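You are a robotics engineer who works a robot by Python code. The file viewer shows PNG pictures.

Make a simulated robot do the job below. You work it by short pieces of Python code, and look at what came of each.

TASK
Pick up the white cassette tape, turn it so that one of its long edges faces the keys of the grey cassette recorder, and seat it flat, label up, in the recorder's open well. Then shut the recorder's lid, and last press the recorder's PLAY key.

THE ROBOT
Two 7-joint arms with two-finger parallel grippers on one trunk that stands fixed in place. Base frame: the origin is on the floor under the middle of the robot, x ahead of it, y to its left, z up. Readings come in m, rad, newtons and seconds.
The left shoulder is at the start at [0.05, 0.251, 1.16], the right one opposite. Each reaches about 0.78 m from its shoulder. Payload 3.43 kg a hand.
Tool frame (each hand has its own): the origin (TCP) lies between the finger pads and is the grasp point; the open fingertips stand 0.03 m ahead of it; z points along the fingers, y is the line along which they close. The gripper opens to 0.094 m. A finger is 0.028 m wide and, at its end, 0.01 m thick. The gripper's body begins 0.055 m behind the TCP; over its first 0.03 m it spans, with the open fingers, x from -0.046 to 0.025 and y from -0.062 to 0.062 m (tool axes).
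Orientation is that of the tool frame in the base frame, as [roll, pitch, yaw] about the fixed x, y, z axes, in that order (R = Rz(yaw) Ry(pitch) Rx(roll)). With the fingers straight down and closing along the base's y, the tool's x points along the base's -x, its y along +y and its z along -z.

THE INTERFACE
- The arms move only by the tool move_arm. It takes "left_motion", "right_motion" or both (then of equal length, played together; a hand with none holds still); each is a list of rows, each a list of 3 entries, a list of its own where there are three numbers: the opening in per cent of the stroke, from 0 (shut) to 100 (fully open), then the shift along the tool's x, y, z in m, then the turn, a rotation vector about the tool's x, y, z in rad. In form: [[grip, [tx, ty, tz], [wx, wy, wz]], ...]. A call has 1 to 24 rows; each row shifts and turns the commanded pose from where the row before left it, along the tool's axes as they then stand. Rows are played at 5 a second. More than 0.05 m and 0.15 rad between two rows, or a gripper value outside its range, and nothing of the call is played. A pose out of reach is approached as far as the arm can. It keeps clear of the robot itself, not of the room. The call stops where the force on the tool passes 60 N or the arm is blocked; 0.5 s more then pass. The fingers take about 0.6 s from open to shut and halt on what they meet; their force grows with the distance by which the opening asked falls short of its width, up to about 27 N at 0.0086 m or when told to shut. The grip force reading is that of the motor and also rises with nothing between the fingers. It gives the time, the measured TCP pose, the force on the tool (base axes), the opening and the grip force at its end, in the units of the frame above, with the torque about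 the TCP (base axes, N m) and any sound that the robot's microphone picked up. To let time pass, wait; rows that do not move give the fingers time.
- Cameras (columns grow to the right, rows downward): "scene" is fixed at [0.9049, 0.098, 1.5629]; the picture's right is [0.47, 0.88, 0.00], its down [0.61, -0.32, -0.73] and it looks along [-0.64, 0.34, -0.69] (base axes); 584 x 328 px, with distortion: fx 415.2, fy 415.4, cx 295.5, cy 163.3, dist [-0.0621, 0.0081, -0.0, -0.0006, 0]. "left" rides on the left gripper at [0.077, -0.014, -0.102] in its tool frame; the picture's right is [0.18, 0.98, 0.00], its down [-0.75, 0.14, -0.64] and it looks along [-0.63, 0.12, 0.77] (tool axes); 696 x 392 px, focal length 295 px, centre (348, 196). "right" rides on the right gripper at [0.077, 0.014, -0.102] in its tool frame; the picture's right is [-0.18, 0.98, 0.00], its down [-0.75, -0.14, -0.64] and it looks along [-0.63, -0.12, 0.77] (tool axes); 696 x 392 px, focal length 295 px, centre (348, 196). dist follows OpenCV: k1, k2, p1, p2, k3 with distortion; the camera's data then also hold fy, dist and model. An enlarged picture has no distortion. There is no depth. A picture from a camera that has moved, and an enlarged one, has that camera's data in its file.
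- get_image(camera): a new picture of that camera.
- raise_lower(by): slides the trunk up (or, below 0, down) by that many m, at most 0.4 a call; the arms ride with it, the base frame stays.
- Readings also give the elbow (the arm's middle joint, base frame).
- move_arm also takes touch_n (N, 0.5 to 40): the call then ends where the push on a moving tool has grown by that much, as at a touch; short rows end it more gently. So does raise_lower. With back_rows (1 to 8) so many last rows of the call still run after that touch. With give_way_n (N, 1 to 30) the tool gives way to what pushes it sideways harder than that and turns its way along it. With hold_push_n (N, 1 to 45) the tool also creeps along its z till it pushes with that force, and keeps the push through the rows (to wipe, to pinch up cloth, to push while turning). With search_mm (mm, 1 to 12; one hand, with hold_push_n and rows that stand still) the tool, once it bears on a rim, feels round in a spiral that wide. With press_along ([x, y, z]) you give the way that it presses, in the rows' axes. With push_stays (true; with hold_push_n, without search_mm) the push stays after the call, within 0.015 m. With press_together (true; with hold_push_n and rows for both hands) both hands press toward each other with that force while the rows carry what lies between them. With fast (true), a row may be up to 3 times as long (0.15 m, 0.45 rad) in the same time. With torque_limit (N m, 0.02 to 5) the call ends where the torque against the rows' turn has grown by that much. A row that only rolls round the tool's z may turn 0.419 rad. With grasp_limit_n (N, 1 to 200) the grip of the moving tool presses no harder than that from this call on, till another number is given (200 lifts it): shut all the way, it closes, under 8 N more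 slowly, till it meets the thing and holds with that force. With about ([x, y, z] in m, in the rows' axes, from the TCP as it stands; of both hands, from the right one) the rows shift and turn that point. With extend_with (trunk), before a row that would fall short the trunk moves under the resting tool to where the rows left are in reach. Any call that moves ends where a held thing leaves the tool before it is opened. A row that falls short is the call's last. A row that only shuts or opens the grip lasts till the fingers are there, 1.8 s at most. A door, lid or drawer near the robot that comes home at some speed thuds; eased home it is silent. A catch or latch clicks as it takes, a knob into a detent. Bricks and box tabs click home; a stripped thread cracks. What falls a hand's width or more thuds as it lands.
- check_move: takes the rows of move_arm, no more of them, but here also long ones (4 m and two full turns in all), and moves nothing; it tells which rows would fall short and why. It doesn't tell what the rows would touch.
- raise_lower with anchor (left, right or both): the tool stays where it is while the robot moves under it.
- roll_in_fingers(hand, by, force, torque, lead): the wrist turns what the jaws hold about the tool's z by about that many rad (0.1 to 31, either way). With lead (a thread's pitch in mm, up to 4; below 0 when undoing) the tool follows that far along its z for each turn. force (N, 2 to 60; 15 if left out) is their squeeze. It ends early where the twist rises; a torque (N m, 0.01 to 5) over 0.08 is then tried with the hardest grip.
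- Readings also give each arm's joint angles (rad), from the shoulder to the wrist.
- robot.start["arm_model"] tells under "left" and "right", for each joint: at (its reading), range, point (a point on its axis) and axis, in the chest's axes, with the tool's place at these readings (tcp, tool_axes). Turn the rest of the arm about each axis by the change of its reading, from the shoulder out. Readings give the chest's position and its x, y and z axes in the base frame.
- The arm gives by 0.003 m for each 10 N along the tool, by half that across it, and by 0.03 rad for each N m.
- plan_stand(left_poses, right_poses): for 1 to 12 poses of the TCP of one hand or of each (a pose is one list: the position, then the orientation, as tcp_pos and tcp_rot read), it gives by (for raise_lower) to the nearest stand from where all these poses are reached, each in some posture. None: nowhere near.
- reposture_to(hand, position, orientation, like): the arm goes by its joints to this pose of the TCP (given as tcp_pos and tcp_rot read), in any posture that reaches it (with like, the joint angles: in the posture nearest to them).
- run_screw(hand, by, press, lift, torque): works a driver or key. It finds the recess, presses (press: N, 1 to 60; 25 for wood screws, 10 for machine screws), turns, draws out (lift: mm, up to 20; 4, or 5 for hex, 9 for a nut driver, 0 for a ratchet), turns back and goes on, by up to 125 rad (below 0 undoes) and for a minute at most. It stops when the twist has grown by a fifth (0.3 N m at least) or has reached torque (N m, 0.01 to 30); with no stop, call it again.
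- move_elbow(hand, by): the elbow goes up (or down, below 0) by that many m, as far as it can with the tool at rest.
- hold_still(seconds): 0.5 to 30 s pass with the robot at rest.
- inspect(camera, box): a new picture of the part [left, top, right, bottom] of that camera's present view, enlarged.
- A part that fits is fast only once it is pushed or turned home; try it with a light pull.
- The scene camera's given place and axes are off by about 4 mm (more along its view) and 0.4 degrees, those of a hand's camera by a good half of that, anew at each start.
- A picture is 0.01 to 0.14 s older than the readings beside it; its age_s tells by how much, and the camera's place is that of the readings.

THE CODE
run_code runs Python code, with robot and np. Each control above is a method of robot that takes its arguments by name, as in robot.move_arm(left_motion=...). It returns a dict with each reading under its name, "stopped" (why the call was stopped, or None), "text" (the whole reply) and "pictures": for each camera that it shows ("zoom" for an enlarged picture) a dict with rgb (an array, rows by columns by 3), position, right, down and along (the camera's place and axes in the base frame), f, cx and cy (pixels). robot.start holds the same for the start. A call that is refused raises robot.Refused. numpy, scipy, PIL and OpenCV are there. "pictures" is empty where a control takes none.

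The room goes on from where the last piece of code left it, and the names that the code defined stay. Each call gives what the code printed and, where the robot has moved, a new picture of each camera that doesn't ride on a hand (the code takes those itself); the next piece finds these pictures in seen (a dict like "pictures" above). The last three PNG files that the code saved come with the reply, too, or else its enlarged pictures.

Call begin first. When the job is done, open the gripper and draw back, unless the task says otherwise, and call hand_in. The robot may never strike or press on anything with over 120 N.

Request:
begin()

```text
The code runs in /workdir/runs/start0.
clock: 0.0
left_tcp_pos: [0.3311, 0.4516, 1.1303]
left_tcp_rot: [-3.141, -0.001, -3.141]
left_ft_force: [-0.4, -0.8, 0.8]
left_torque: [0.01, -0.05, 0.02]
left_gripper_width: 0.094
left_grasp_force: 0.0
left_joint angles: [0.091, 1.88, 0.227, 1.869, 1.967, -1.772, 0.36]
left_elbow: [0.06, 0.5332, 1.2568]
right_tcp_pos: [0.4015, 0.0411, 1.0763]
right_tcp_rot: [-3.139, 0.001, 3.141]
right_ft_force: [-0.7, 0.1, -0.8]
right_torque: [0.01, 0.0, 0.01]
right_gripper_width: 0.0941
right_grasp_force: 0.0
right_joint angles: [1.695, 0.007, -1.361, 1.424, -1.477, 1.796, -1.702]
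right_elbow: [0.3441, -0.2335, 1.1985]
trunk travel left (down, up): [-0.375, 0.057]
chest position: [-0.0001, 0.0002, 1.159]
chest axes: [[1.0, 0.0, 0.0], [0.0, 1.0, 0.0], [0.0, 0.0, 1.0]]
at 0 s; pictures: scene
```

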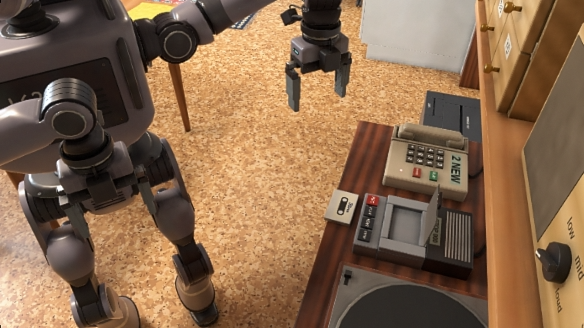

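```python
from PIL import Image
import json
def save(p,name):
    Image.fromarray(np.asarray(p['rgb']).astype(np.uint8)).save(name)
print(robot.start.keys())
print(robot.start['arm_model'])
r=robot.inspect(camera='scene',box=[310,170,490,290]); z0=r['pictures']['zoom']; save(z0,'z0.png')
print({k:v for k,v in z0.items() if k!='rgb'}, z0['rgb'].shape)
r=robot.get_image(camera='left'); pl=r['pictures']['left']; save(pl,'l.png')
print({k:v for k,v in pl.items() if k!='rgb'})
r=robot.get_image(camera='right'); pr=r['pictures']['right']; save(pr,'r.png')
print({k:v for k,v in pr.items() if k!='rgb'})
print(r['text'])
```

```text
dict_keys(['stopped', 'text', 'clock', 'left_tcp_pos', 'left_tcp_rot', 'left_ft_force', 'left_torque', 'left_gripper_width', 'left_grasp_force', 'left_joint angles', 'left_elbow', 'right_tcp_pos', 'right_tcp_rot', 'right_ft_force', 'right_torque', 'right_gripper_width', 'right_grasp_force', 'right_joint angles', 'right_elbow', 'trunk travel left (down, up)', 'chest position', 'chest axes', 'pictures', 'arm_model'])
{'left': {'at': [0.09128, 1.87902, 0.22619, 1.86907, 1.96646, -1.77151, 0.36024], 'range': [[-1.15192, 2.96706], [-0.40143, 2.56563], [-2.56563, 2.56563], [0.03491, 2.51327], [-2.86234, 2.86234], [-2.00713, 2.00713], [-3.00197, 3.00197]], 'point': [[0.05, 0.1867, 0.0], [0.05, 0.2511, 0.0], [0.0475, 0.3362, 0.027], [0.0608, 0.5334, 0.0959], [0.1504, 0.5194, 0.1219], [0.33, 0.4518, 0.1609], [0.33, 0.4518, 0.1059]], 'axis': [[0.0, -1.0, 0.0], [0.9958, 0.0, 0.0912], [0.0277, -0.9529, -0.3021], [0.308, 0.2956, -0.9043], [-0.9171, 0.3451, -0.1995], [-0.3522, -0.9359, 0.0002], [0.0, 0.0002, 1.0]], 'slides': [False, False, False, False, False, False, False], 'tcp': [0.33, 0.4517, -0.0291], 'tool_axes': [[-1.0, -0.0002, 0.0], [-0.0002, 1.0, -0.0002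], [0.0, -0.0002, -1.0]]}, 'right': {'at': [1.69384, 0.0075, -1.36153, 1.42349, -1.47707, 1.79542, -1.7017], 'range': [[-1.15192, 2.96706], [-0.40143, 2.56563], [-2.56563, 2.56563], [0.03491, 2.51327], [-2.86234, 2.86234], [-2.00713, 2.00713], [-3.00197, 3.00197]], 'point': [[0.05, -0.1867, 0.0], [0.05, -0.2511, 0.0], [0.1386, -0.2518, 0.011], [0.345, -0.2338, 0.0407], [0.3764, -0.1478, 0.063], [0.4014, 0.0415, 0.1067], [0.4014, 0.0415, 0.0517]], 'axis': [[0.0, -1.0, 0.0], [0.1228, 0.0, -0.9924], [0.9924, -0.0075, 0.1228], [-0.1217, -0.2077, 0.9706], [0.1276, 0.9665, 0.2228], [-0.9914, 0.1309, 0.0001], [-0.0001, 0.0, -1.0]], 'slides': [False, False, False, False, False, False, False], 'tcp': [0.4014, 0.0415, -0.0833], 'tool_axes': [[-1.0, 0.0003, 0.0001], [0.0003, 1.0, 0.0], [-0.0001, 0.0, -1.0]]}}
{'position': array([0.9049, 0.098 , 1.5629]), 'right': array([0.4679, 0.8838, 0.    ]), 'down': array([ 0.6064, -0.3211, -0.7275]), 'along': array([-0.6429,  0.3404, -0.6861]), 'f': 1109.0, 'cx': 7.4, 'cy': -17.9, 'age_s': 0.033} (327, 584, 3)
{'position': array([0.2517, 0.4368, 1.2315]), 'right': array([-1.847e-01,  9.828e-01, -5.000e-04]), 'down': array([0.7543, 0.1421, 0.6409]), 'along': array([ 0.6299,  0.1181, -0.7676]), 'f': 294.8, 'cx': 348.0, 'cy': 196.0, 'age_s': 0.021}
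{'position': array([0.3237, 0.0571, 1.1781]), 'right': array([0.184 , 0.983 , 0.0015]), 'down': array([ 0.7541, -0.1422,  0.6412]), 'along': array([ 0.6305, -0.1168, -0.7673]), 'f': 294.8, 'cx': 348.0, 'cy': 196.0, 'age_s': 0.038}
taken
at 0 s; pictures: z0.png, l.png, r.png
```

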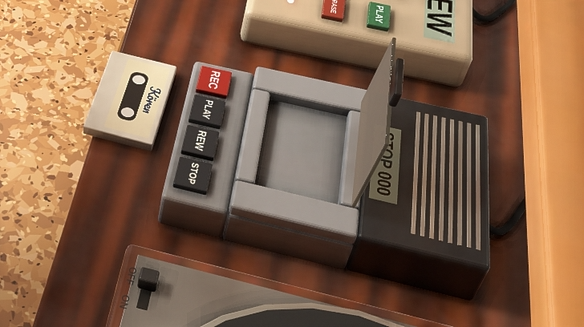

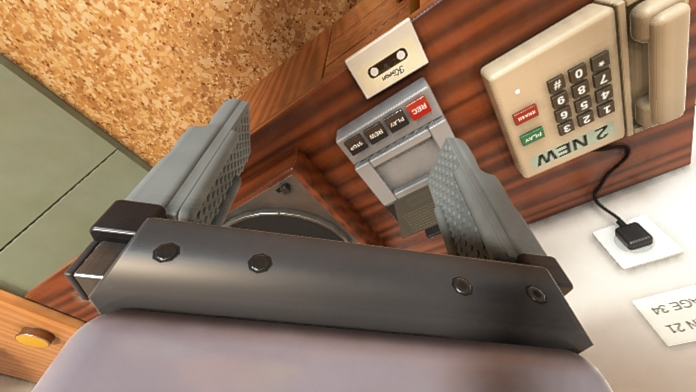

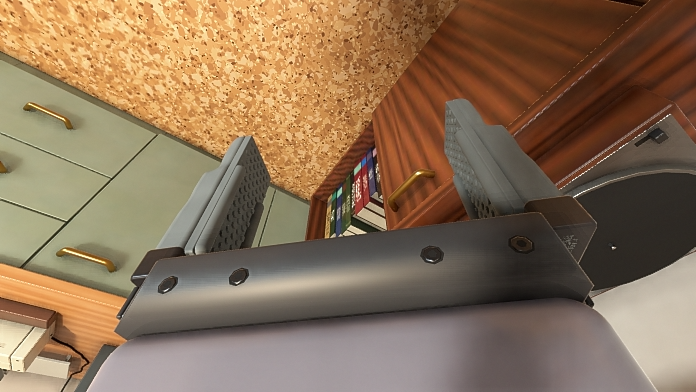

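```python
r=robot.inspect(camera='scene',box=[315,178,411,232]); z1=r['pictures']['zoom']; save(z1,'z1.png')
r=robot.inspect(camera='scene',box=[345,178,485,282]); z2=r['pictures']['zoom']; save(z2,'z2.png')
r=robot.inspect(camera='left',box=[310,10,490,240]); z3=r['pictures']['zoom']; save(z3,'z3.png')
for z in (z1,z2,z3): print({k:v for k,v in z.items() if k!='rgb'}, z['rgb'].shape)
```

```text
{'position': array([0.9049, 0.098 , 1.5629]), 'right': array([0.4679, 0.8838, 0.    ]), 'down': array([ 0.6064, -0.3211, -0.7275]), 'along': array([-0.6429,  0.3404, -0.6861]), 'f': 2494.8, 'cx': -116.3, 'cy': -88.4, 'age_s': 0.033} (327, 584, 3)
{'position': array([0.9049, 0.098 , 1.5629]), 'right': array([0.4679, 0.8838, 0.    ]), 'down': array([ 0.6064, -0.3211, -0.7275]), 'along': array([-0.6429,  0.3404, -0.6861]), 'f': 1279.2, 'cx': -82.0, 'cy': -45.3, 'age_s': 0.033} (327, 584, 3)
{'position': array([0.2517, 0.4368, 1.2315]), 'right': array([-1.847e-01,  9.828e-01, -5.000e-04]), 'down': array([0.7543, 0.1421, 0.6409]), 'along': array([ 0.6299,  0.1181, -0.7676]), 'f': 502.4, 'cx': 259.4, 'cy': 317.0, 'age_s': 0.021} (392, 696, 3)
at 0 s; pictures: z1.png, z2.png, z3.png
```

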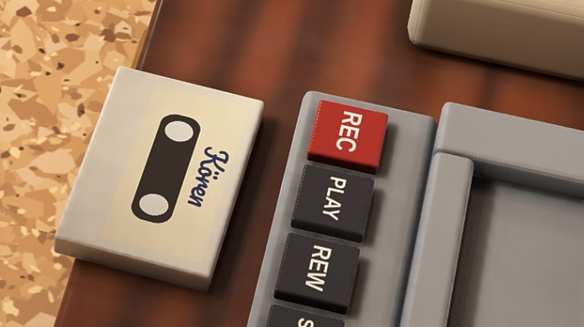

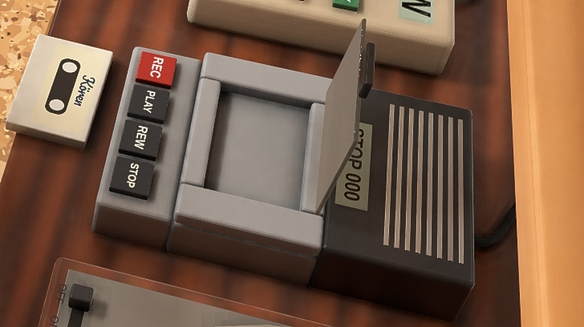

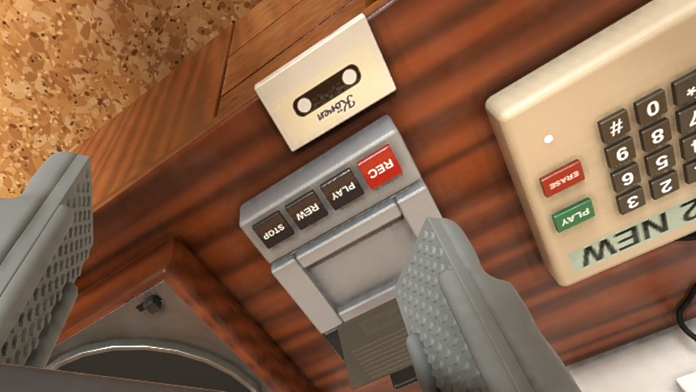

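```python
from scipy.spatial.transform import Rotation as Rot
np.set_printoptions(precision=4,suppress=True,linewidth=150)
def ray(p,u,v):
    d=np.array(p['along'])+np.array(p['right'])*(u-p['cx'])/p['f']+np.array(p['down'])*(v-p['cy'])/p['f']
    return np.array(p['position']),d/np.linalg.norm(d)
def tri(*obs):
    A=np.zeros((3,3));b=np.zeros(3);rs=[]
    for p,u,v in obs:
        o,d=ray(p,u,v);M=np.eye(3)-np.outer(d,d);A+=M;b+=M@o;rs.append((o,M))
    X=np.linalg.solve(A,b)
    return X,[round(float(np.linalg.norm(M@(X-o))),4) for o,M in rs]
def onz(p,u,v,z):
    o,d=ray(p,u,v);return o+d*(z-o[2])/d[2]
def proj(p,X):
    d=np.array(X)-np.array(p['position']);w=d@np.array(p['along'])
    return np.array([p['cx']+p['f']*(d@np.array(p['right']))/w,p['cy']+p['f']*(d@np.array(p['down']))/w])
for n,a,b in [('A',(119,68),(362,14)),('B',(263,101),(397,88)),('C',(210,279),(291,151)),('D',(55,236),(255,88)),('h1',(179,131),(350,76)),('h2',(153,204),(310,104)),('REC',(347,133),(379,167)),('PLAY',(333,199),(343,189)),('REW',(319,267),(307,211))]:
    print(n,*tri((z1,*a),(z3,*b)))
for n,a,b in [('stop',(133,175),(273,231)),('well near',(181,183),(300,257)),('rimcorner',(175,211),(272,266)),('rim2',(204,54),(421,181))]:
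    print(n,*tri((z2,*a),(z3,*b)))
```

```text
A [0.3056 0.5285 0.781 ] [0.0008, 0.0008]
B [0.3513 0.5729 0.7822] [0.0006, 0.0006]
C [0.4209 0.4985 0.7835] [0.001, 0.001]
D [0.3736 0.4562 0.7834] [0.0006, 0.0006]
h1 [0.3496 0.5314 0.7831] [0.0001, 0.0001]
h2 [0.3772 0.5031 0.7816] [0.0017, 0.0017]
REC [0.407  0.57   0.8186] [0.0001, 0.0001]
PLAY [0.4322 0.5455 0.8184] [0.0002, 0.0002]
REW [0.4583 0.5197 0.8203] [0.0004, 0.0004]
stop [0.4842 0.4939 0.8207] [0.0007, 0.0007]
well near [0.5062 0.5228 0.8207] [0.0019, 0.0019]
rimcorner [0.5233 0.5014 0.8204] [0.0013, 0.0013]
rim2 [0.4127 0.6112 0.8187] [0.0008, 0.0008]
at 0 s; pictures: none, as the robot has not moved
```

```python
state={}
def upd(r):
    for k,v in r.items():
        if k not in('pictures','text'): state[k]=v
    return r
upd(robot.start)
def pose(h):
    return np.array(state[h+'_tcp_pos']),Rot.from_euler('xyz',state[h+'_tcp_rot']).as_matrix()
cmd={h:pose(h) for h in('left','right')}
grip={'left':100,'right':100}
def rows_to(p0,R0,p1,R1,g,step=0.03,astep=0.1,n=None):
    rv=Rot.from_matrix(R0.T@R1).as_rotvec()
    if n is None: n=max(1,int(np.ceil(max(np.linalg.norm(p1-p0)/step,np.linalg.norm(rv)/astep))))
    rows=[];R=R0.copy()
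    for i in range(n):
        rows.append([float(g),[float(x) for x in R.T@((p1-p0)/n)],[float(x) for x in rv/n]])
        R=R@Rot.from_rotvec(rv/n).as_matrix()
    return rows
def show(h='left'):
    p,R=pose(h)
    print(h,'pos',p,'rot',np.array(state[h+'_tcp_rot']),'F',state[h+'_ft_force'],'T',state[h+'_torque'],'w',state[h+'_gripper_width'],'gf',state[h+'_grasp_force'],'elbow',state[h+'_elbow'],'stopped',state['stopped'])
def go(h,p1,R1=None,g=None,step=0.03,astep=0.1,n=None,quiet=False,**kw):
    p0,R0=pose(h)
    if R1 is None:R1=R0
    if g is None:g=grip[h]
    grip[h]=g
    rows=rows_to(p0,R0,np.array(p1,float),R1,g,step,astep,n)
    for i in range(0,len(rows),24):
        r=upd(robot.move_arm(**{h+'_motion':rows[i:i+24]},**kw))
        if r['stopped']:break
    if not quiet: show(h)
    return r
def chk(h,p1,R1):
    p0,R0=pose(h)
    rows=rows_to(p0,R0,np.array(p1,float),R1,grip[h],n=8)
    print(robot.check_move(**{h+'_motion':rows})['text'])
def pic(c,name=None):
    p=robot.get_image(camera=c)['pictures'][c]
    if name: save(p,name)
    return p
def zoom(c,box,name=None):
    p=robot.inspect(camera=c,box=[int(b) for b in box])['pictures']['zoom']
    if name: save(p,name)
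    return p
def Rz(a):return Rot.from_euler('z',a,degrees=True).as_matrix()
def Ry(a):return Rot.from_euler('y',a,degrees=True).as_matrix()
def Rx(a):return Rot.from_euler('x',a,degrees=True).as_matrix()
Rdown=np.diag([-1.,1,-1])
p,R=pose('right')
R1=Rz(60)@Rdown@Ry(-25)
print(R1)
chk('right',[0.42,0.0,1.08],R1)
R1=Rz(75)@Rdown@Ry(-30)
chk('right',[0.45,0.05,1.08],R1)
```

```text
[[-0.4532 -0.866   0.2113]
 [-0.7849  0.5     0.366 ]
 [-0.4226  0.     -0.9063]]
every row is in reach
right hand would fall short: row 8 (row 8: joint 7 at its end (1 is at the shoulder); short by 0.003 m and 0.087 rad; another posture of the arm reaches the last pose; with extend_with the robot looks for a place from which the rows are in reach)
at 0 s; pictures: scene
```

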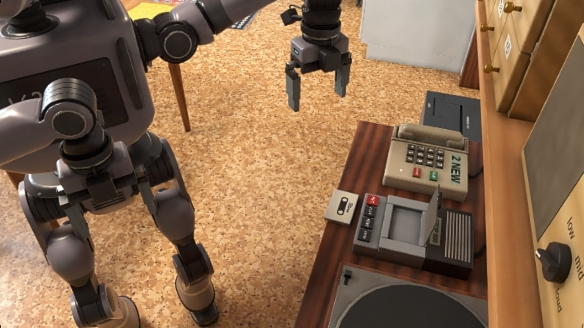

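```python
R1=Rz(50)@Rdown@Ry(-50)
print(R1)
chk('right',[0.45,0.05,1.10],R1)
go('right',[0.45,0.05,1.10],R1)
pr=pic('right','r.png')
```

```text
[[-0.4132 -0.766   0.4924]
 [-0.4924  0.6428  0.5868]
 [-0.766   0.     -0.6428]]
every row is in reach
right pos [0.4494 0.0495 1.0988] rot [ 3.135  0.874 -2.275] F [-0.5, 0.2, 0.6] T [-0.01, 0.0, 0.01] w 0.0941 gf 0.0 elbow [0.3323, -0.3495, 1.1746] stopped None
at 3 s; pictures: scene, r.png
```

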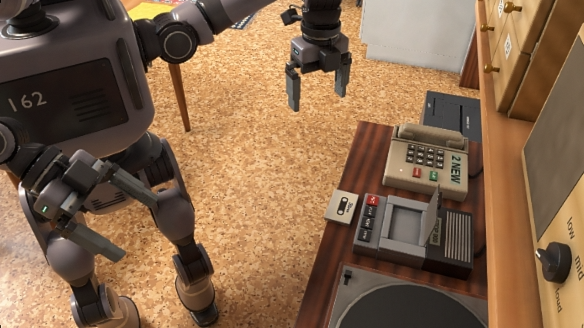

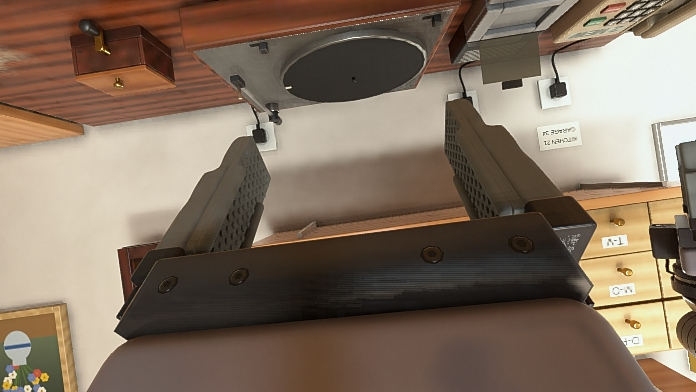

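```python
U=np.array([1,1,0])/2**.5;V=np.array([-1,1,0])/2**.5
def uvz(X):return np.array([X@U,X@V,X[2]])
zs=zoom('scene',[430,0,584,150],'zs.png')
zr=zoom('right',[540,150,696,340],'zr.png')
sc=zoom('scene',[0,0,584,328])
def plane(p,a,b):
    o,d1=ray(p,*a);o,d2=ray(p,*b);n=np.cross(d1,d2);n/=np.linalg.norm(n);return n,n@o
n1,c1=plane(sc,(483,100),(492,320));n2,c2=plane(pr,(290,241),(450,221))
d=np.cross(n1,n2);d/=np.linalg.norm(d)
X=np.linalg.solve(np.array([n1,n2,V]),[c1,c2,0.05]);print(d,uvz(X))
```

```text
[-0.7027  0.7112  0.0187] [0.8458 0.05   1.186 ]
at 3 s; pictures: zs.png, zr.png
```

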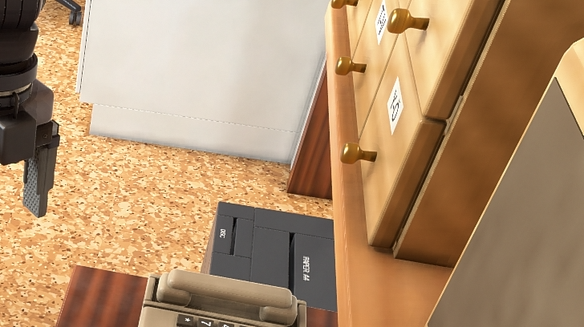

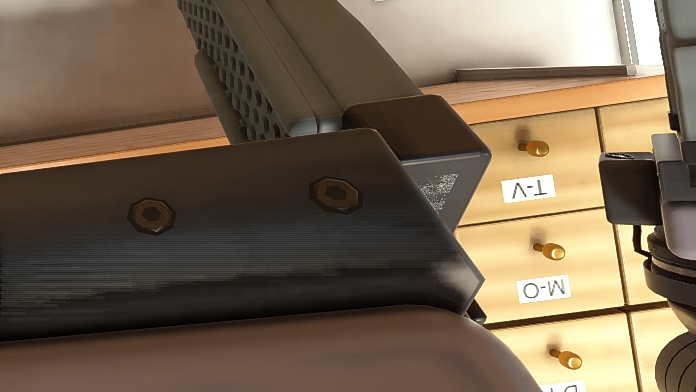

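```python
def W(u,v,z):return u*U+v*V+np.array([0,0,z])
Rg=Rz(-45)@Rdown
print(Rg)
chk('left',W(0.66,0.12,0.98),Rg)
print(robot.plan_stand(left_poses=[list(W(0.63,0.11,0.80))+list(Rot.from_matrix(Rg).as_euler('xyz')),list(W(0.77,0.065,0.84))+list(Rot.from_matrix(Rg).as_euler('xyz')),list(W(0.77,0.065,0.95))+list(Rot.from_matrix(Rg).as_euler('xyz'))])['text'])
go('left',W(0.66,0.12,0.98),Rg)
p1=pic('left','l.png')
```

```text
[[-0.7071  0.7071  0.    ]
 [ 0.7071  0.7071  0.    ]
 [ 0.      0.     -1.    ]]
every row is in reach
by: None
left pos [0.3804 0.5519 0.9795] rot [ 3.138 -0.002  2.348] F [0.0, 0.0, -0.2] T [0.02, -0.01, 0.02] w 0.094 gf 0.0 elbow [0.0958, 0.5395, 1.2166] stopped None
at 5 s; pictures: scene, l.png
```

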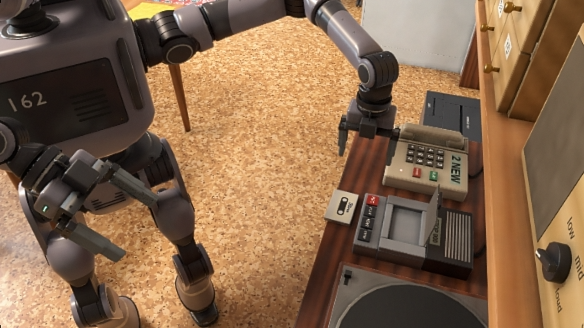

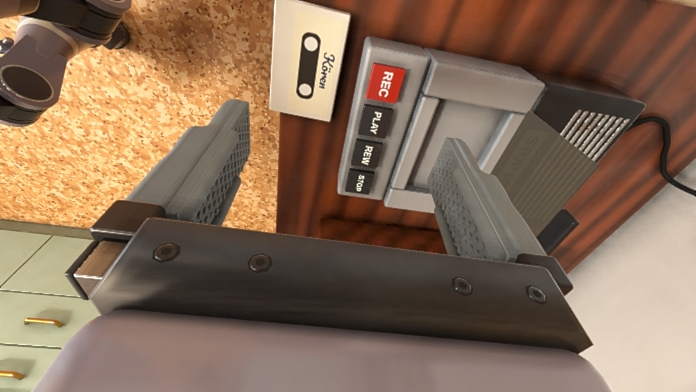

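```python
def P(p,R):return [float(x) for x in list(p)+list(Rot.from_matrix(R).as_euler('xyz'))]
for q in [(0.63,0.11,0.80),(0.77,0.065,0.84),(0.77,0.065,0.95),(0.77,0.065,0.88),(0.75,0.065,0.84)]:
    print(q,robot.plan_stand(left_poses=[P(W(*q),Rg)])['text'])
    chk('left',W(*q),Rg)
print(state['left_joint angles'],state['chest position'],state['trunk travel left (down, up)'])
za=zoom('left',[330,20,650,270],'za.png')
zb=zoom('left',[250,0,450,130],'zb.png')
```

```text
(0.63, 0.11, 0.8) by: 0.0
every row is in reach
(0.77, 0.065, 0.84) by: None
left hand would fall short: row 6, 7, 8 (row 6: joint 1 at its end (1 is at the shoulder); short by 0.007 m and 0.0 rad; another posture of the arm reaches the last pose; with extend_with the robot looks for a place from which the rows are in reach)
(0.77, 0.065, 0.95) by: None
every row is in reach
(0.77, 0.065, 0.88) by: None
left hand would fall short: row 7, 8 (row 7: joint 1, 5 at its end (1 is at the shoulder); short by 0.011 m and 0.0 rad; another posture of the arm reaches the last pose; with extend_with the robot looks for a place from which the rows are in reach)
(0.75, 0.065, 0.84) by: -0.1
left hand would fall short: row 7, 8 (row 7: joint 1 at its end (1 is at the shoulder); short by 0.017 m and 0.0 rad; another posture of the arm reaches the last pose; with extend_with the robot looks for a place from which the rows are in reach)
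[-0.4, 1.799, 0.218, 1.552, 1.785, -1.388, -0.761] [0.0012, -0.0002, 1.1588] [-0.375, 0.057]
at 5 s; pictures: scene, za.png, zb.png
```

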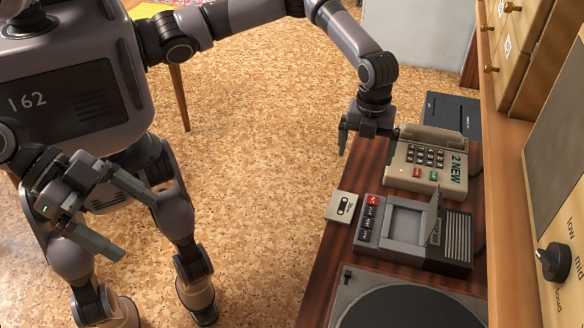

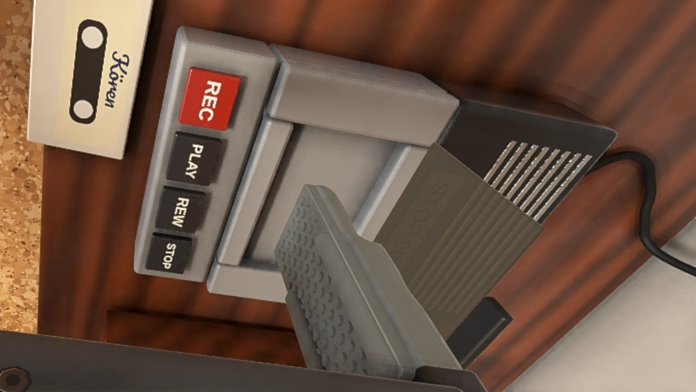

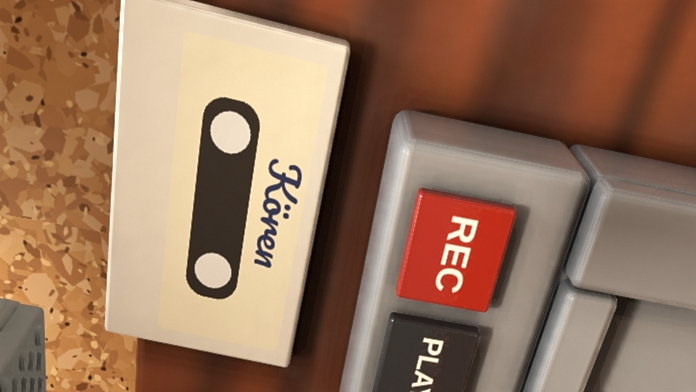

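```python
for n,a,b in [('lid hinge far',(326,100),(435,143)),('lid top far',(364,19),(541,222)),('well ff',(220,81),(293,123)),('well fb',(309,103),(398,143)),('well nf',(204,187),(243,264)),('frim outer far',(201,77),(266,116)),('frim outer near',(181,183),(219,260)),('REC',(156,67),(210,99)),('PLAY',(149,103),(195,158)),('REW',(141,139),(182,209)),('STOP',(133,175),(171,253)),('tab far',(373,45),(511,318))]:
    X,e=tri((z2,*a),(za,*b));print(n,uvz(X),e)
for n,a,b in [('B',(263,101),(349,42)),('C',(210,279),(288,367)),('D',(55,236),(105,329)),('h1',(179,131),(230,132)),('h2',(153,204),(211,270))]:
    X,e=tri((z1,*a),(zb,*b));print(n,uvz(X),e)
for a in [(220,81),(309,103),(204,187),(299,209)]:print(uvz(onz(z2,*a,0.82)))
```

```text
lid hinge far [0.8221 0.116  0.8284] [0.0048, 0.0048]
lid top far [0.8278 0.1193 0.9139] [0.0029, 0.0029]
well ff [0.7418 0.1121 0.8248] [0.002, 0.002]
well fb [0.8081 0.1113 0.8234] [0.0015, 0.0015]
well nf [0.7444 0.0092 0.8251] [0.0025, 0.0025]
frim outer far [0.7267 0.1129 0.8232] [0.0011, 0.0011]
frim outer near [0.7278 0.0087 0.8237] [0.0018, 0.0018]
REC [0.6928 0.1155 0.8204] [0.0019, 0.0019]
PLAY [0.6935 0.079  0.8191] [0.0017, 0.0017]
REW [0.6937 0.0426 0.8196] [0.0017, 0.0017]
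STOP [0.6938 0.0071 0.8214] [0.0016, 0.0016]
tab far [0.8321 0.0786 0.9309] [0.0033, 0.0033]
B [0.6544 0.1559 0.7828] [0.0013, 0.0013]
C [0.6518 0.0539 0.7855] [0.0007, 0.0007]
D [0.5877 0.0569 0.7856] [0.0001, 0.0001]
h1 [0.6237 0.1268 0.785 ] [0.0006, 0.0006]
h2 [0.6219 0.0842 0.7861] [0.0004, 0.0004]
[0.7402 0.1155 0.82  ]
[0.8072 0.1132 0.82  ]
[0.7422 0.0123 0.82  ]
[0.8083 0.013  0.82  ]
at 5 s; pictures: none, as the robot has not moved
```

```python
from scipy.optimize import least_squares
AM=robot.start['arm_model']
def fk(h,q,cz=1.159):
    m=AM[h];R=np.eye(3);t=np.zeros(3);pts=[]
    for i in range(7):
        a=np.array(m['axis'][i],float);a/=np.linalg.norm(a);p=np.array(m['point'][i])
        pts.append(R@p+t+[0,0,cz])
        Ri=Rot.from_rotvec(a*(q[i]-m['at'][i])).as_matrix()
        t=R@(p-Ri@p)+t;R=R@Ri
    return R@np.array(m['tcp'])+t+[0,0,cz],R@np.array(m['tool_axes']).T,pts
print(fk('left',state['left_joint angles'])[:2],pose('left'))
def ik(h,p,R,q0,cz,w=0.002):
    rg=np.array(AM[h]['range'])
    def f(q):
        a,b,_=fk(h,q,cz)
        return np.r_[a-p,0.2*Rot.from_matrix(b.T@R).as_rotvec(),w*(q-q0)]
    s=least_squares(f,np.clip(q0,rg[:,0]+.06,rg[:,1]-.06),bounds=(rg[:,0]+.05,rg[:,1]-.05))
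    return s.x,np.linalg.norm(s.fun[:6])
def tilt(a,base=None):  # fingers lean toward +U by a degrees
    return Rot.from_rotvec(-V*np.radians(a)).as_matrix()@(Rg if base is None else base)
print(tilt(10)[:,2])
for cz in(1.159,1.08,1.03):
  for nm,p,R in[('pick',W(0.62,0.105,0.81),Rg),('place',W(0.77,0.062,0.852),tilt(12)),('above',W(0.76,0.062,0.92),tilt(12))]:
    for q0 in([1.2,1.0,-1.3,0.8,1.9,-1.3,-0.7],[1.0,1.0,-0.5,0.8,0.5,-1.3,-0.7],[1.0,1.0,-1.3,0.8,-1.3,1.3,2.4]):
        q,e=ik('left',p,R,np.array(q0),cz);print(cz,nm,q.round(2),round(e,4),fk('left',q,cz)[2][3])
zg=zoom('scene',[20,130,180,270],'zg.png')
zh=zoom('scene',[310,50,430,170],'zh.png')
```

```text
(array([0.3801, 0.5513, 0.979 ]), array([[-0.7018,  0.7123, -0.0005],
       [ 0.7123,  0.7018,  0.003 ],
       [ 0.0024,  0.0018, -1.    ]])) (array([0.3804, 0.5519, 0.9795]), array([[-0.7013,  0.7129,  0.0012],
       [ 0.7129,  0.7013,  0.0039],
       [ 0.002 ,  0.0036, -1.    ]]))
[ 0.1228  0.1228 -0.9848]
1.159 pick [ 1.02  1.42 -1.48  1.59  1.47 -1.12 -0.59] 0.0 [0.1064 0.5422 1.1265]
1.159 pick [ 0.37  1.35 -0.7   1.59  1.35 -1.26 -0.62] 0.0 [0.092  0.5388 1.0923]
1.159 pick [ 0.93  1.42 -1.37  1.59 -1.68  1.14  2.55] 0.0 [0.1047 0.5422 1.1229]
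1.159 place [ 1.24  1.08 -1.48  0.96  1.42 -1.16 -0.87] 0.0 [0.1987 0.505  1.1098]
1.159 place [ 0.77  0.91 -0.47  0.96  0.85 -1.44 -1.01] 0.0 [0.1954 0.4803 1.0351]
1.159 place [ 1.19  1.08 -1.39  0.96 -1.76  1.18  2.27] 0.0 [0.1973 0.5046 1.1041]
1.159 above [ 1.35  1.17 -1.42  1.13  1.37 -1.33 -0.82] 0.0 [0.1804 0.5181 1.1321]
1.159 above [ 0.83  0.99 -0.46  1.13  0.9  -1.61 -0.95] 0.0 [0.1872 0.4955 1.0566]
1.159 above [ 1.29  1.17 -1.33  1.13 -1.8   1.35  2.32] 0.0 [0.1799 0.5176 1.1259]
1.08 pick [ 1.14  1.51 -1.38  1.7   1.51 -1.34 -0.59] 0.0 [0.0857 0.547  1.0676]
1.08 pick [ 0.57  1.49 -0.77  1.7   1.47 -1.38 -0.6 ] 0.0 [0.0829 0.5466 1.0551]
1.08 pick [ 1.04  1.51 -1.27  1.7  -1.63  1.34  2.55] 0.0 [0.0853 0.547  1.0659]
1.08 place [ 1.38  1.15 -1.43  1.06  1.38 -1.35 -0.86] 0.0 [0.1884 0.5144 1.0565]
1.08 place [ 0.89  0.97 -0.46  1.06  0.87 -1.63 -0.99] 0.0 [0.1979 0.4913 0.9829]
1.08 place [ 1.33  1.14 -1.34  1.06 -1.8   1.37  2.28] 0.0 [0.1881 0.5139 1.0504]
1.08 above [ 1.5   1.18 -1.37  1.14  1.35 -1.53 -0.84] 0.0 [0.1807 0.5193 1.0751]
1.08 above [ 1.    1.   -0.46  1.14  0.88 -1.79 -0.97] 0.0 [0.2009 0.4974 1.0053]
1.08 above [ 1.45  1.18 -1.28  1.14 -1.83  1.55  2.3 ] 0.0 [0.1814 0.5187 1.0691]
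1.03 pick [ 1.21  1.54 -1.3   1.73  1.55 -1.49 -0.59] 0.0 [0.0788 0.548  1.0248]
1.03 pick [ 0.68  1.53 -0.74  1.73  1.53 -1.51 -0.59] 0.0 [0.0783 0.5479 1.0181]
1.03 pick [ 1.11  1.54 -1.2   1.73 -1.6   1.49  2.55] 0.0 [0.0787 0.548  1.0239]
1.03 place [ 1.48  1.15 -1.4   1.07  1.36 -1.47 -0.87] 0.0 [0.1881 0.5154 1.0213]
1.03 place [ 1.    0.98 -0.47  1.07  0.86 -1.74 -1.  ] 0.0 [0.2058 0.493  0.9511]
1.03 place [ 1.43  1.15 -1.31  1.07 -1.82  1.5   2.27] 0.0 [0.1885 0.5149 1.0153]
1.03 above [ 1.62  1.16 -1.37  1.11  1.34 -1.65 -0.87] 0.0 [0.1869 0.516  1.041 ]
1.03 above [ 1.15  0.98 -0.47  1.11  0.84 -1.9  -1.01] 0.0 [0.2149 0.4938 0.9759]
1.03 above [ 1.57  1.15 -1.28  1.11 -1.84  1.67  2.27] 0.0 [0.1883 0.5154 1.0352]
at 5 s; pictures: zg.png, zh.png
```

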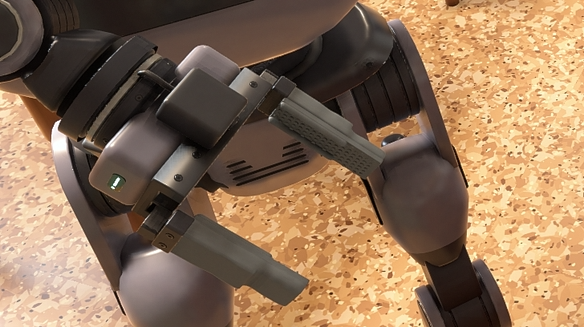

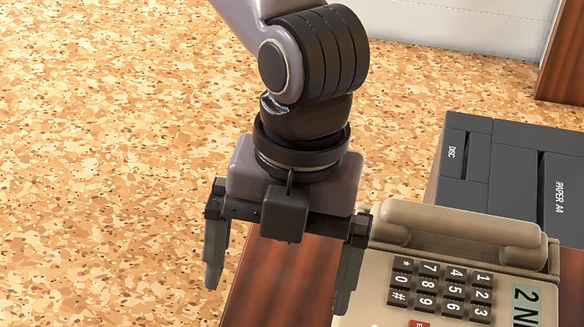

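```python
pt=W(0.62,0.10,1.0)
q,e=ik('left',pt,Rg,np.array([1.2,1.4,-1.45,1.6,1.5,-1.4,-0.6]),1.159);print(q,e,fk('left',q)[2][3])
r=upd(robot.reposture_to(hand='left',position=[float(x) for x in pt],orientation=P(pt,Rg)[3:],like=[float(x) for x in q]))
show();print(state['left_joint angles'])
chk('left',W(0.77,0.062,0.852),tilt(10))
chk('left',W(0.76,0.08,0.97),tilt(10))
```

```text
[ 1.3873  1.5248 -1.2786  1.7294  1.5798 -1.6795 -0.5813] 7.445579061651172e-06 [0.0833 0.5476 1.1586]
left pos [0.3673 0.5086 1.0015] rot [3.136 0.001 2.359] F [1.0, -0.5, 0.4] T [0.0, 0.05, 0.01] w 0.094 gf 0.1 elbow [0.0837, 0.5488, 1.1604] stopped None
[0.778, 1.51, -0.668, 1.737, 1.541, -1.682, -0.578]
every row is in reach
every row is in reach
at 9 s; pictures: scene
```

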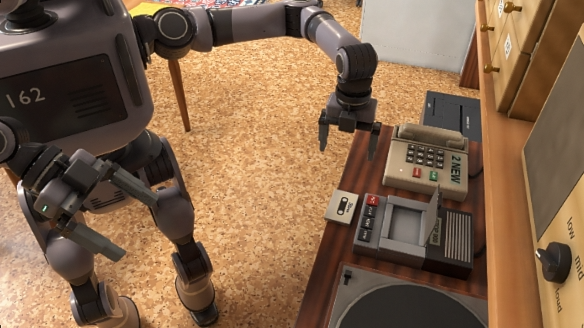

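```python
go('left',W(0.735,0.085,0.96),tilt(10))
print(state['left_joint angles'])
p2=pic('left','l.png')
zc=zoom('left',[280,20,560,240],'zc.png')
```

```text
left pos [0.4591 0.5799 0.9569] rot [ 2.977 -0.003  2.357] F [-0.8, -0.5, -0.5] T [0.03, -0.02, -0.01] w 0.094 gf 0.0 elbow [0.1555, 0.5216, 1.0997] stopped None
[0.92, 1.201, -0.696, 1.279, 1.168, -1.625, -0.845]
at 11 s; pictures: scene, l.png, zc.png
```

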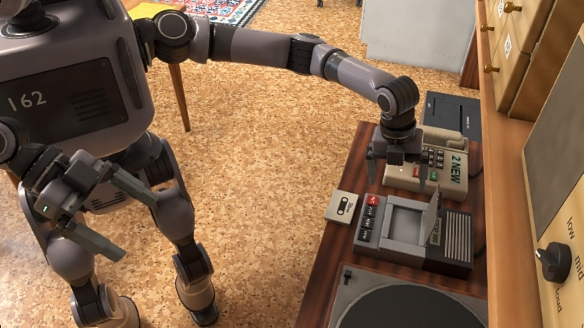

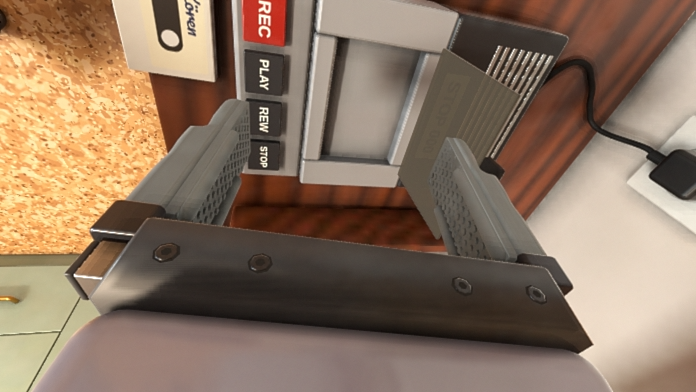

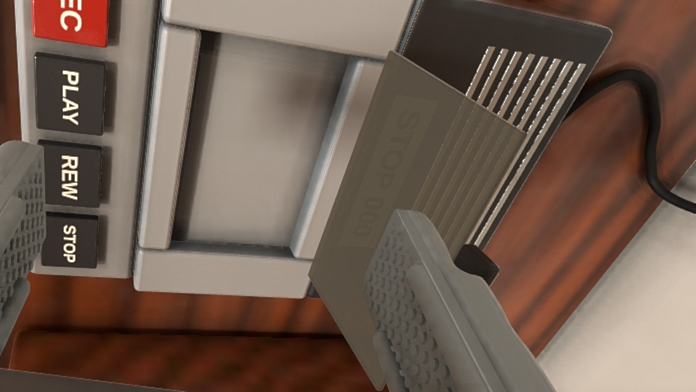

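```python
w1=zoom('left',[290,20,470,195],'w1.png')
go('left',W(0.735,0.135,0.96),tilt(10))
w2=zoom('left',[290,70,470,245],'w2.png')
p3=pic('left','l.png')
```

```text
left pos [0.426  0.6155 0.9605] rot [2.965 0.003 2.357] F [-0.4, -0.1, -0.2] T [0.01, -0.02, 0.02] w 0.094 gf 0.1 elbow [0.1194, 0.5378, 1.1153] stopped None
at 11 s; pictures: scene, w1.png, w2.png, l.png
```

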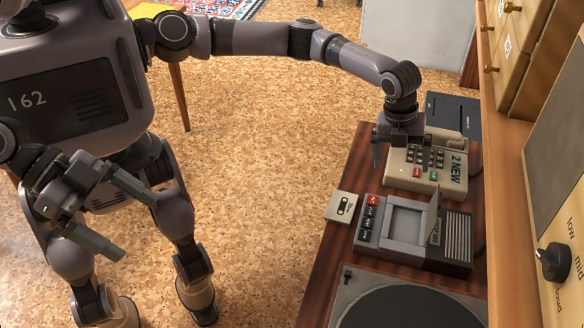

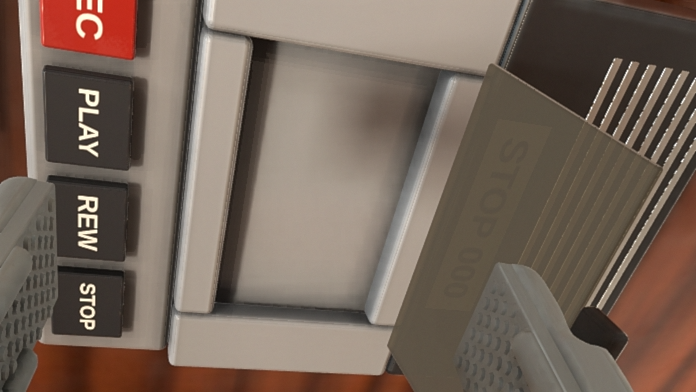

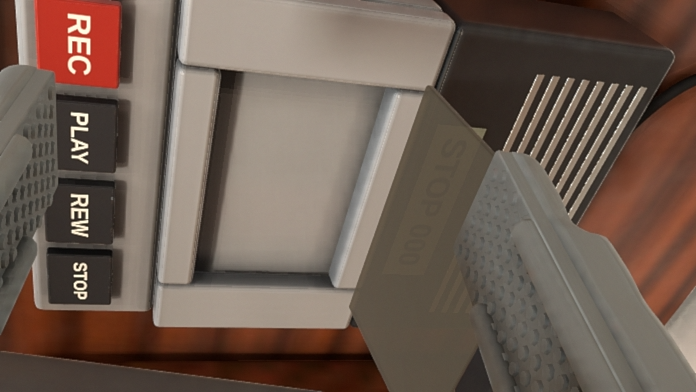

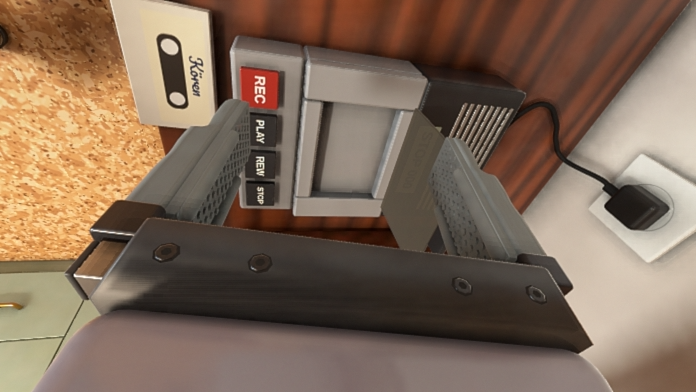

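```python
import cv2
pts=[('well ff',(252,37),(221,69),(293,123)),('well fb',(440,71),(386,88),(398,143)),('well nf',(212,314),(192,285),(243,264)),('hinge far',(491,63),(428,86),(435,143)),('PLAY',(88,121),(80,137),(195,158)),('STOP',(88,305),(79,279),(171,253)),('rim near outer',(168,364),(153,326),(207,292))]
for n,a,b,c in pts:
    X,e=tri((w1,*a),(w2,*b),(za,*c));print(n,uvz(X),e)
for n,a,b in [('hinge near',(387,344),(349,308)),('floor nb',(366,311),(331,273)),('floor nf',(216,302),(195,270))]:
    X,e=tri((w1,*a),(w2,*b));print(n,uvz(X),e)
X,e=tri((w1,663,168),(za,541,222));print('lid top far',uvz(X),e)
def ortho(p,z,u0,u1,v0,v1,s=4000,grid=0.01):
    us=u0+(np.arange(int((u1-u0)*s))+.5)/s;vs=v1-(np.arange(int((v1-v0)*s))+.5)/s
    uu,vv=np.meshgrid(us,vs);X=uu[...,None]*U+vv[...,None]*V+np.array([0,0,z])
    d=X-np.array(p['position']);w=d@np.array(p['along'])
    mx=p['cx']+p['f']*(d@np.array(p['right']))/w;my=p['cy']+p['f']*(d@np.array(p['down']))/w
    im=cv2.remap(np.asarray(p['rgb']).astype(np.uint8),mx.astype(np.float32),my.astype(np.float32),cv2.INTER_CUBIC)
    if grid:
        for u in np.arange(np.ceil(u0/grid)*grid,u1,grid):
            x=int((u-u0)*s);cv2.line(im,(x,0),(x,8),(0,255,0),1);cv2.putText(im,'%d'%round(u*100),(x-8,20),0,0.35,(0,255,0),1)
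            for v in np.arange(np.ceil(v0/grid)*grid,v1,grid):
                y=int((v1-v)*s);cv2.circle(im,(x,y),1,(0,255,0),-1)
        for v in np.arange(np.ceil(v0/grid)*grid,v1,grid):
            y=int((v1-v)*s);cv2.putText(im,'%d'%round(v*100),(2,y+4),0,0.35,(0,255,0),1)
    return im
Image.fromarray(np.hstack([ortho(p,0.823,0.71,0.84,-0.01,0.13) for p in(w1,w2)])).save('o1.png')
Image.fromarray(np.hstack([ortho(p,0.823,0.71,0.84,-0.01,0.13) for p in(za,z2)])).save('o2.png')
```

```text
well ff [0.7404 0.1163 0.8347] [0.0007, 0.0002, 0.0006]
well fb [0.8036 0.1154 0.8338] [0.0006, 0.0003, 0.0006]
well nf [0.7389 0.0238 0.8454] [0.0004, 0.0001, 0.0004]
hinge far [0.8129 0.1236 0.8485] [0.0001, 0.0002, 0.0002]
PLAY [0.6927 0.0854 0.8343] [0.0003, 0.0006, 0.0007]
STOP [0.6926 0.018  0.8365] [0.0008, 0.0007, 0.0002]
rim near outer [ 0.7249 -0.0094  0.8371] [0.0012, 0.0002, 0.001]
hinge near [0.8088 0.0201 0.8542] [0.0002, 0.0002]
floor nb [0.8072 0.0187 0.8286] [0.0001, 0.0001]
floor nf [0.7423 0.0185 0.8292] [0.0004, 0.0004]
lid top far [0.8338 0.1189 0.912 ] [0.0001, 0.0001]
at 11 s; pictures: o1.png, o2.png
```

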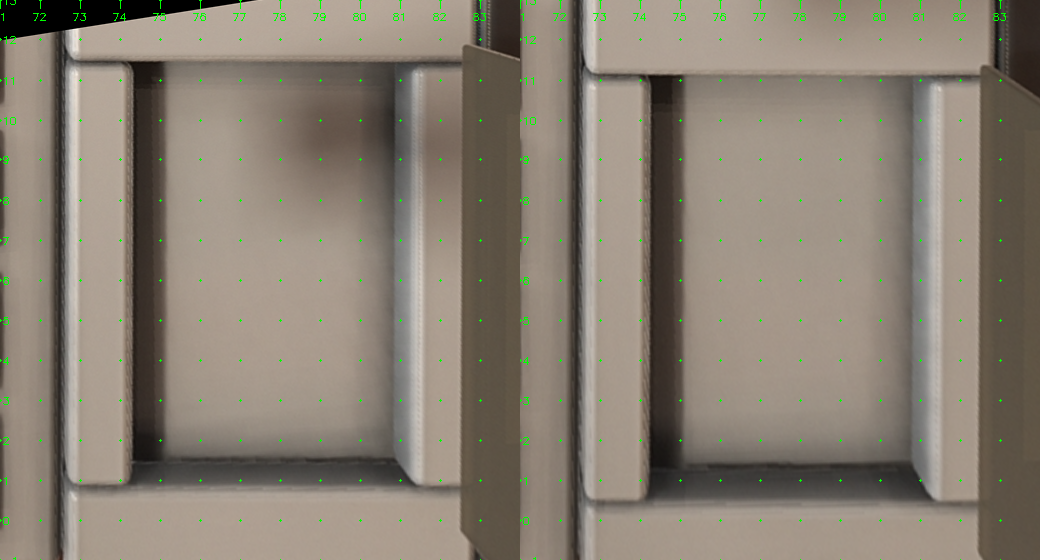

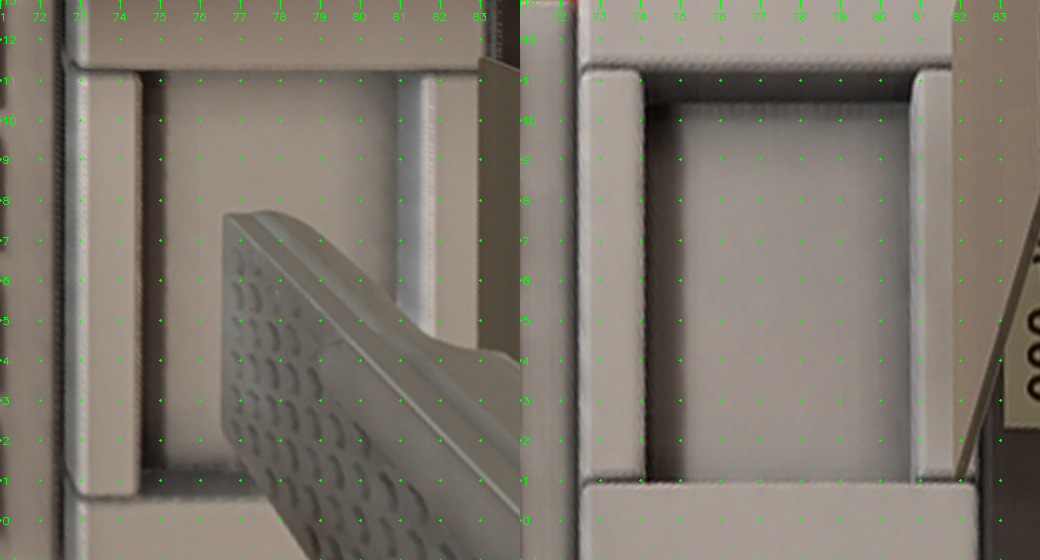

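```python
upd(robot.hold_still(seconds=1));show()
w3=zoom('left',[290,70,470,245],'w3.png')
for p in (w1,w2,w3): print(uvz(np.array(p['position'])),p['right'],p['down'],p['along'],p['f'],p['cx'],p['cy'],p['age_s'])
Image.fromarray(np.hstack([ortho(p,0.823,0.71,0.84,-0.01,0.13) for p in(w2,w3)])).save('o1.png')
```

```text
left pos [0.426  0.6155 0.9604] rot [2.966 0.003 2.355] F [0.2, -0.8, 0.2] T [0.02, -0.02, 0.0] w 0.094 gf 0.1 elbow [0.1225, 0.5367, 1.1177] stopped None
[0.7029 0.1619 1.0543] [0.5563 0.8149 0.1628] [ 0.5584 -0.5117  0.653 ] [ 0.6154 -0.2724 -0.7397] 660.3 276.3 394.2 0.037
[0.7036 0.2111 1.0581] [0.5562 0.8134 0.17  ] [ 0.5488 -0.5132  0.6598] [ 0.624  -0.2737 -0.7319] 660.3 276.3 282.2 0.04
[0.7036 0.2109 1.0582] [0.5555 0.8139 0.17  ] [ 0.5501 -0.5131  0.6589] [ 0.6235 -0.2725 -0.7328] 660.3 276.3 282.2 0.039
at 12 s; pictures: scene, w3.png, o1.png
```

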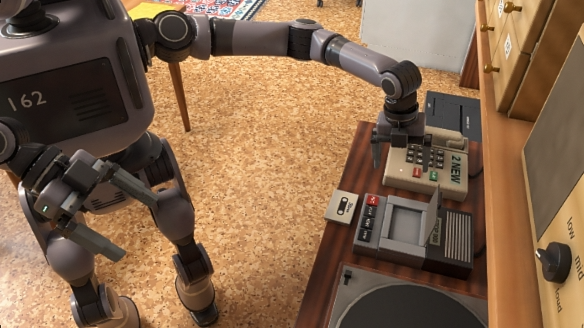

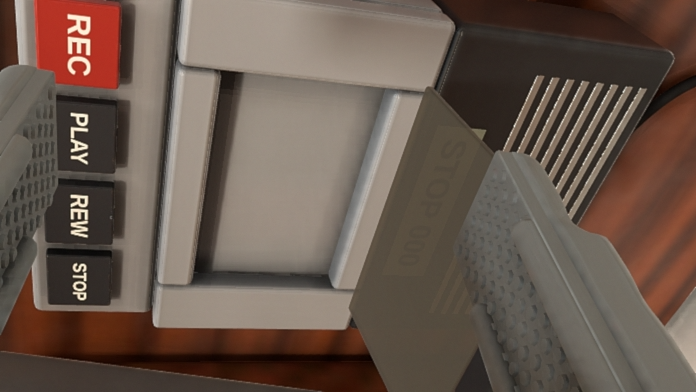

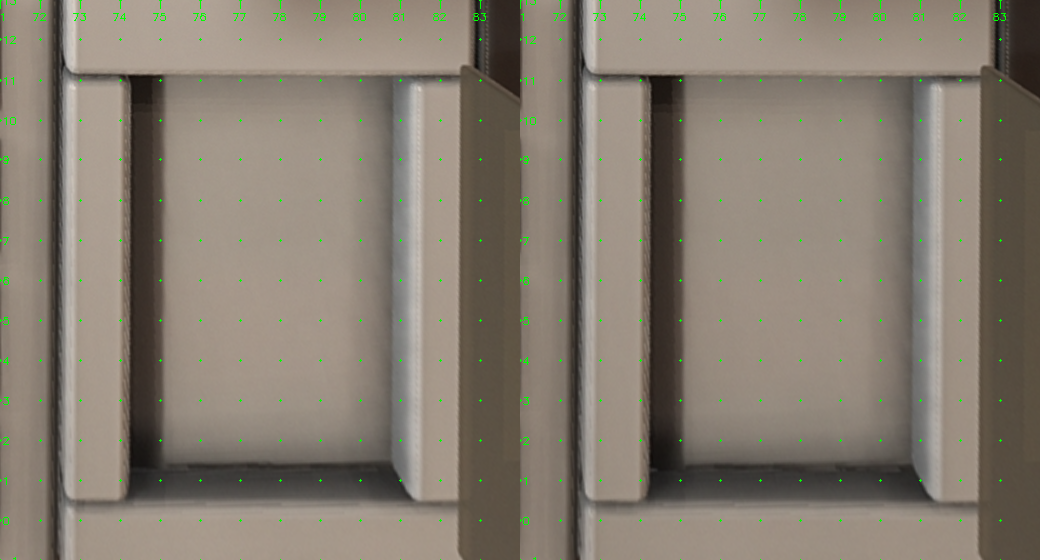

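```python
go('left',W(0.645,0.135,0.93),Rg)
upd(robot.hold_still(seconds=0.5))
c1=pic('left','l.png')
c1z=zoom('left',[230,0,460,200],'c1z.png')
go('left',W(0.645,0.165,0.89),Rg)
upd(robot.hold_still(seconds=0.5))
c2=pic('left')
c2z=zoom('left',[230,40,460,240],'c2z.png')
```

```text
left pos [0.359  0.552  0.9313] rot [ 3.14  -0.004  2.357] F [0.0, 0.3, 0.9] T [-0.01, -0.04, 0.01] w 0.094 gf 0.1 elbow [0.0723, 0.55, 1.1547] stopped None
left pos [0.3386 0.5727 0.8885] rot [3.138 0.005 2.355] F [0.2, 0.4, 0.2] T [0.02, -0.01, 0.01] w 0.094 gf 0.0 elbow [0.0636, 0.5522, 1.1665] stopped None
at 16 s; pictures: scene, l.png, c1z.png, c2z.png
```

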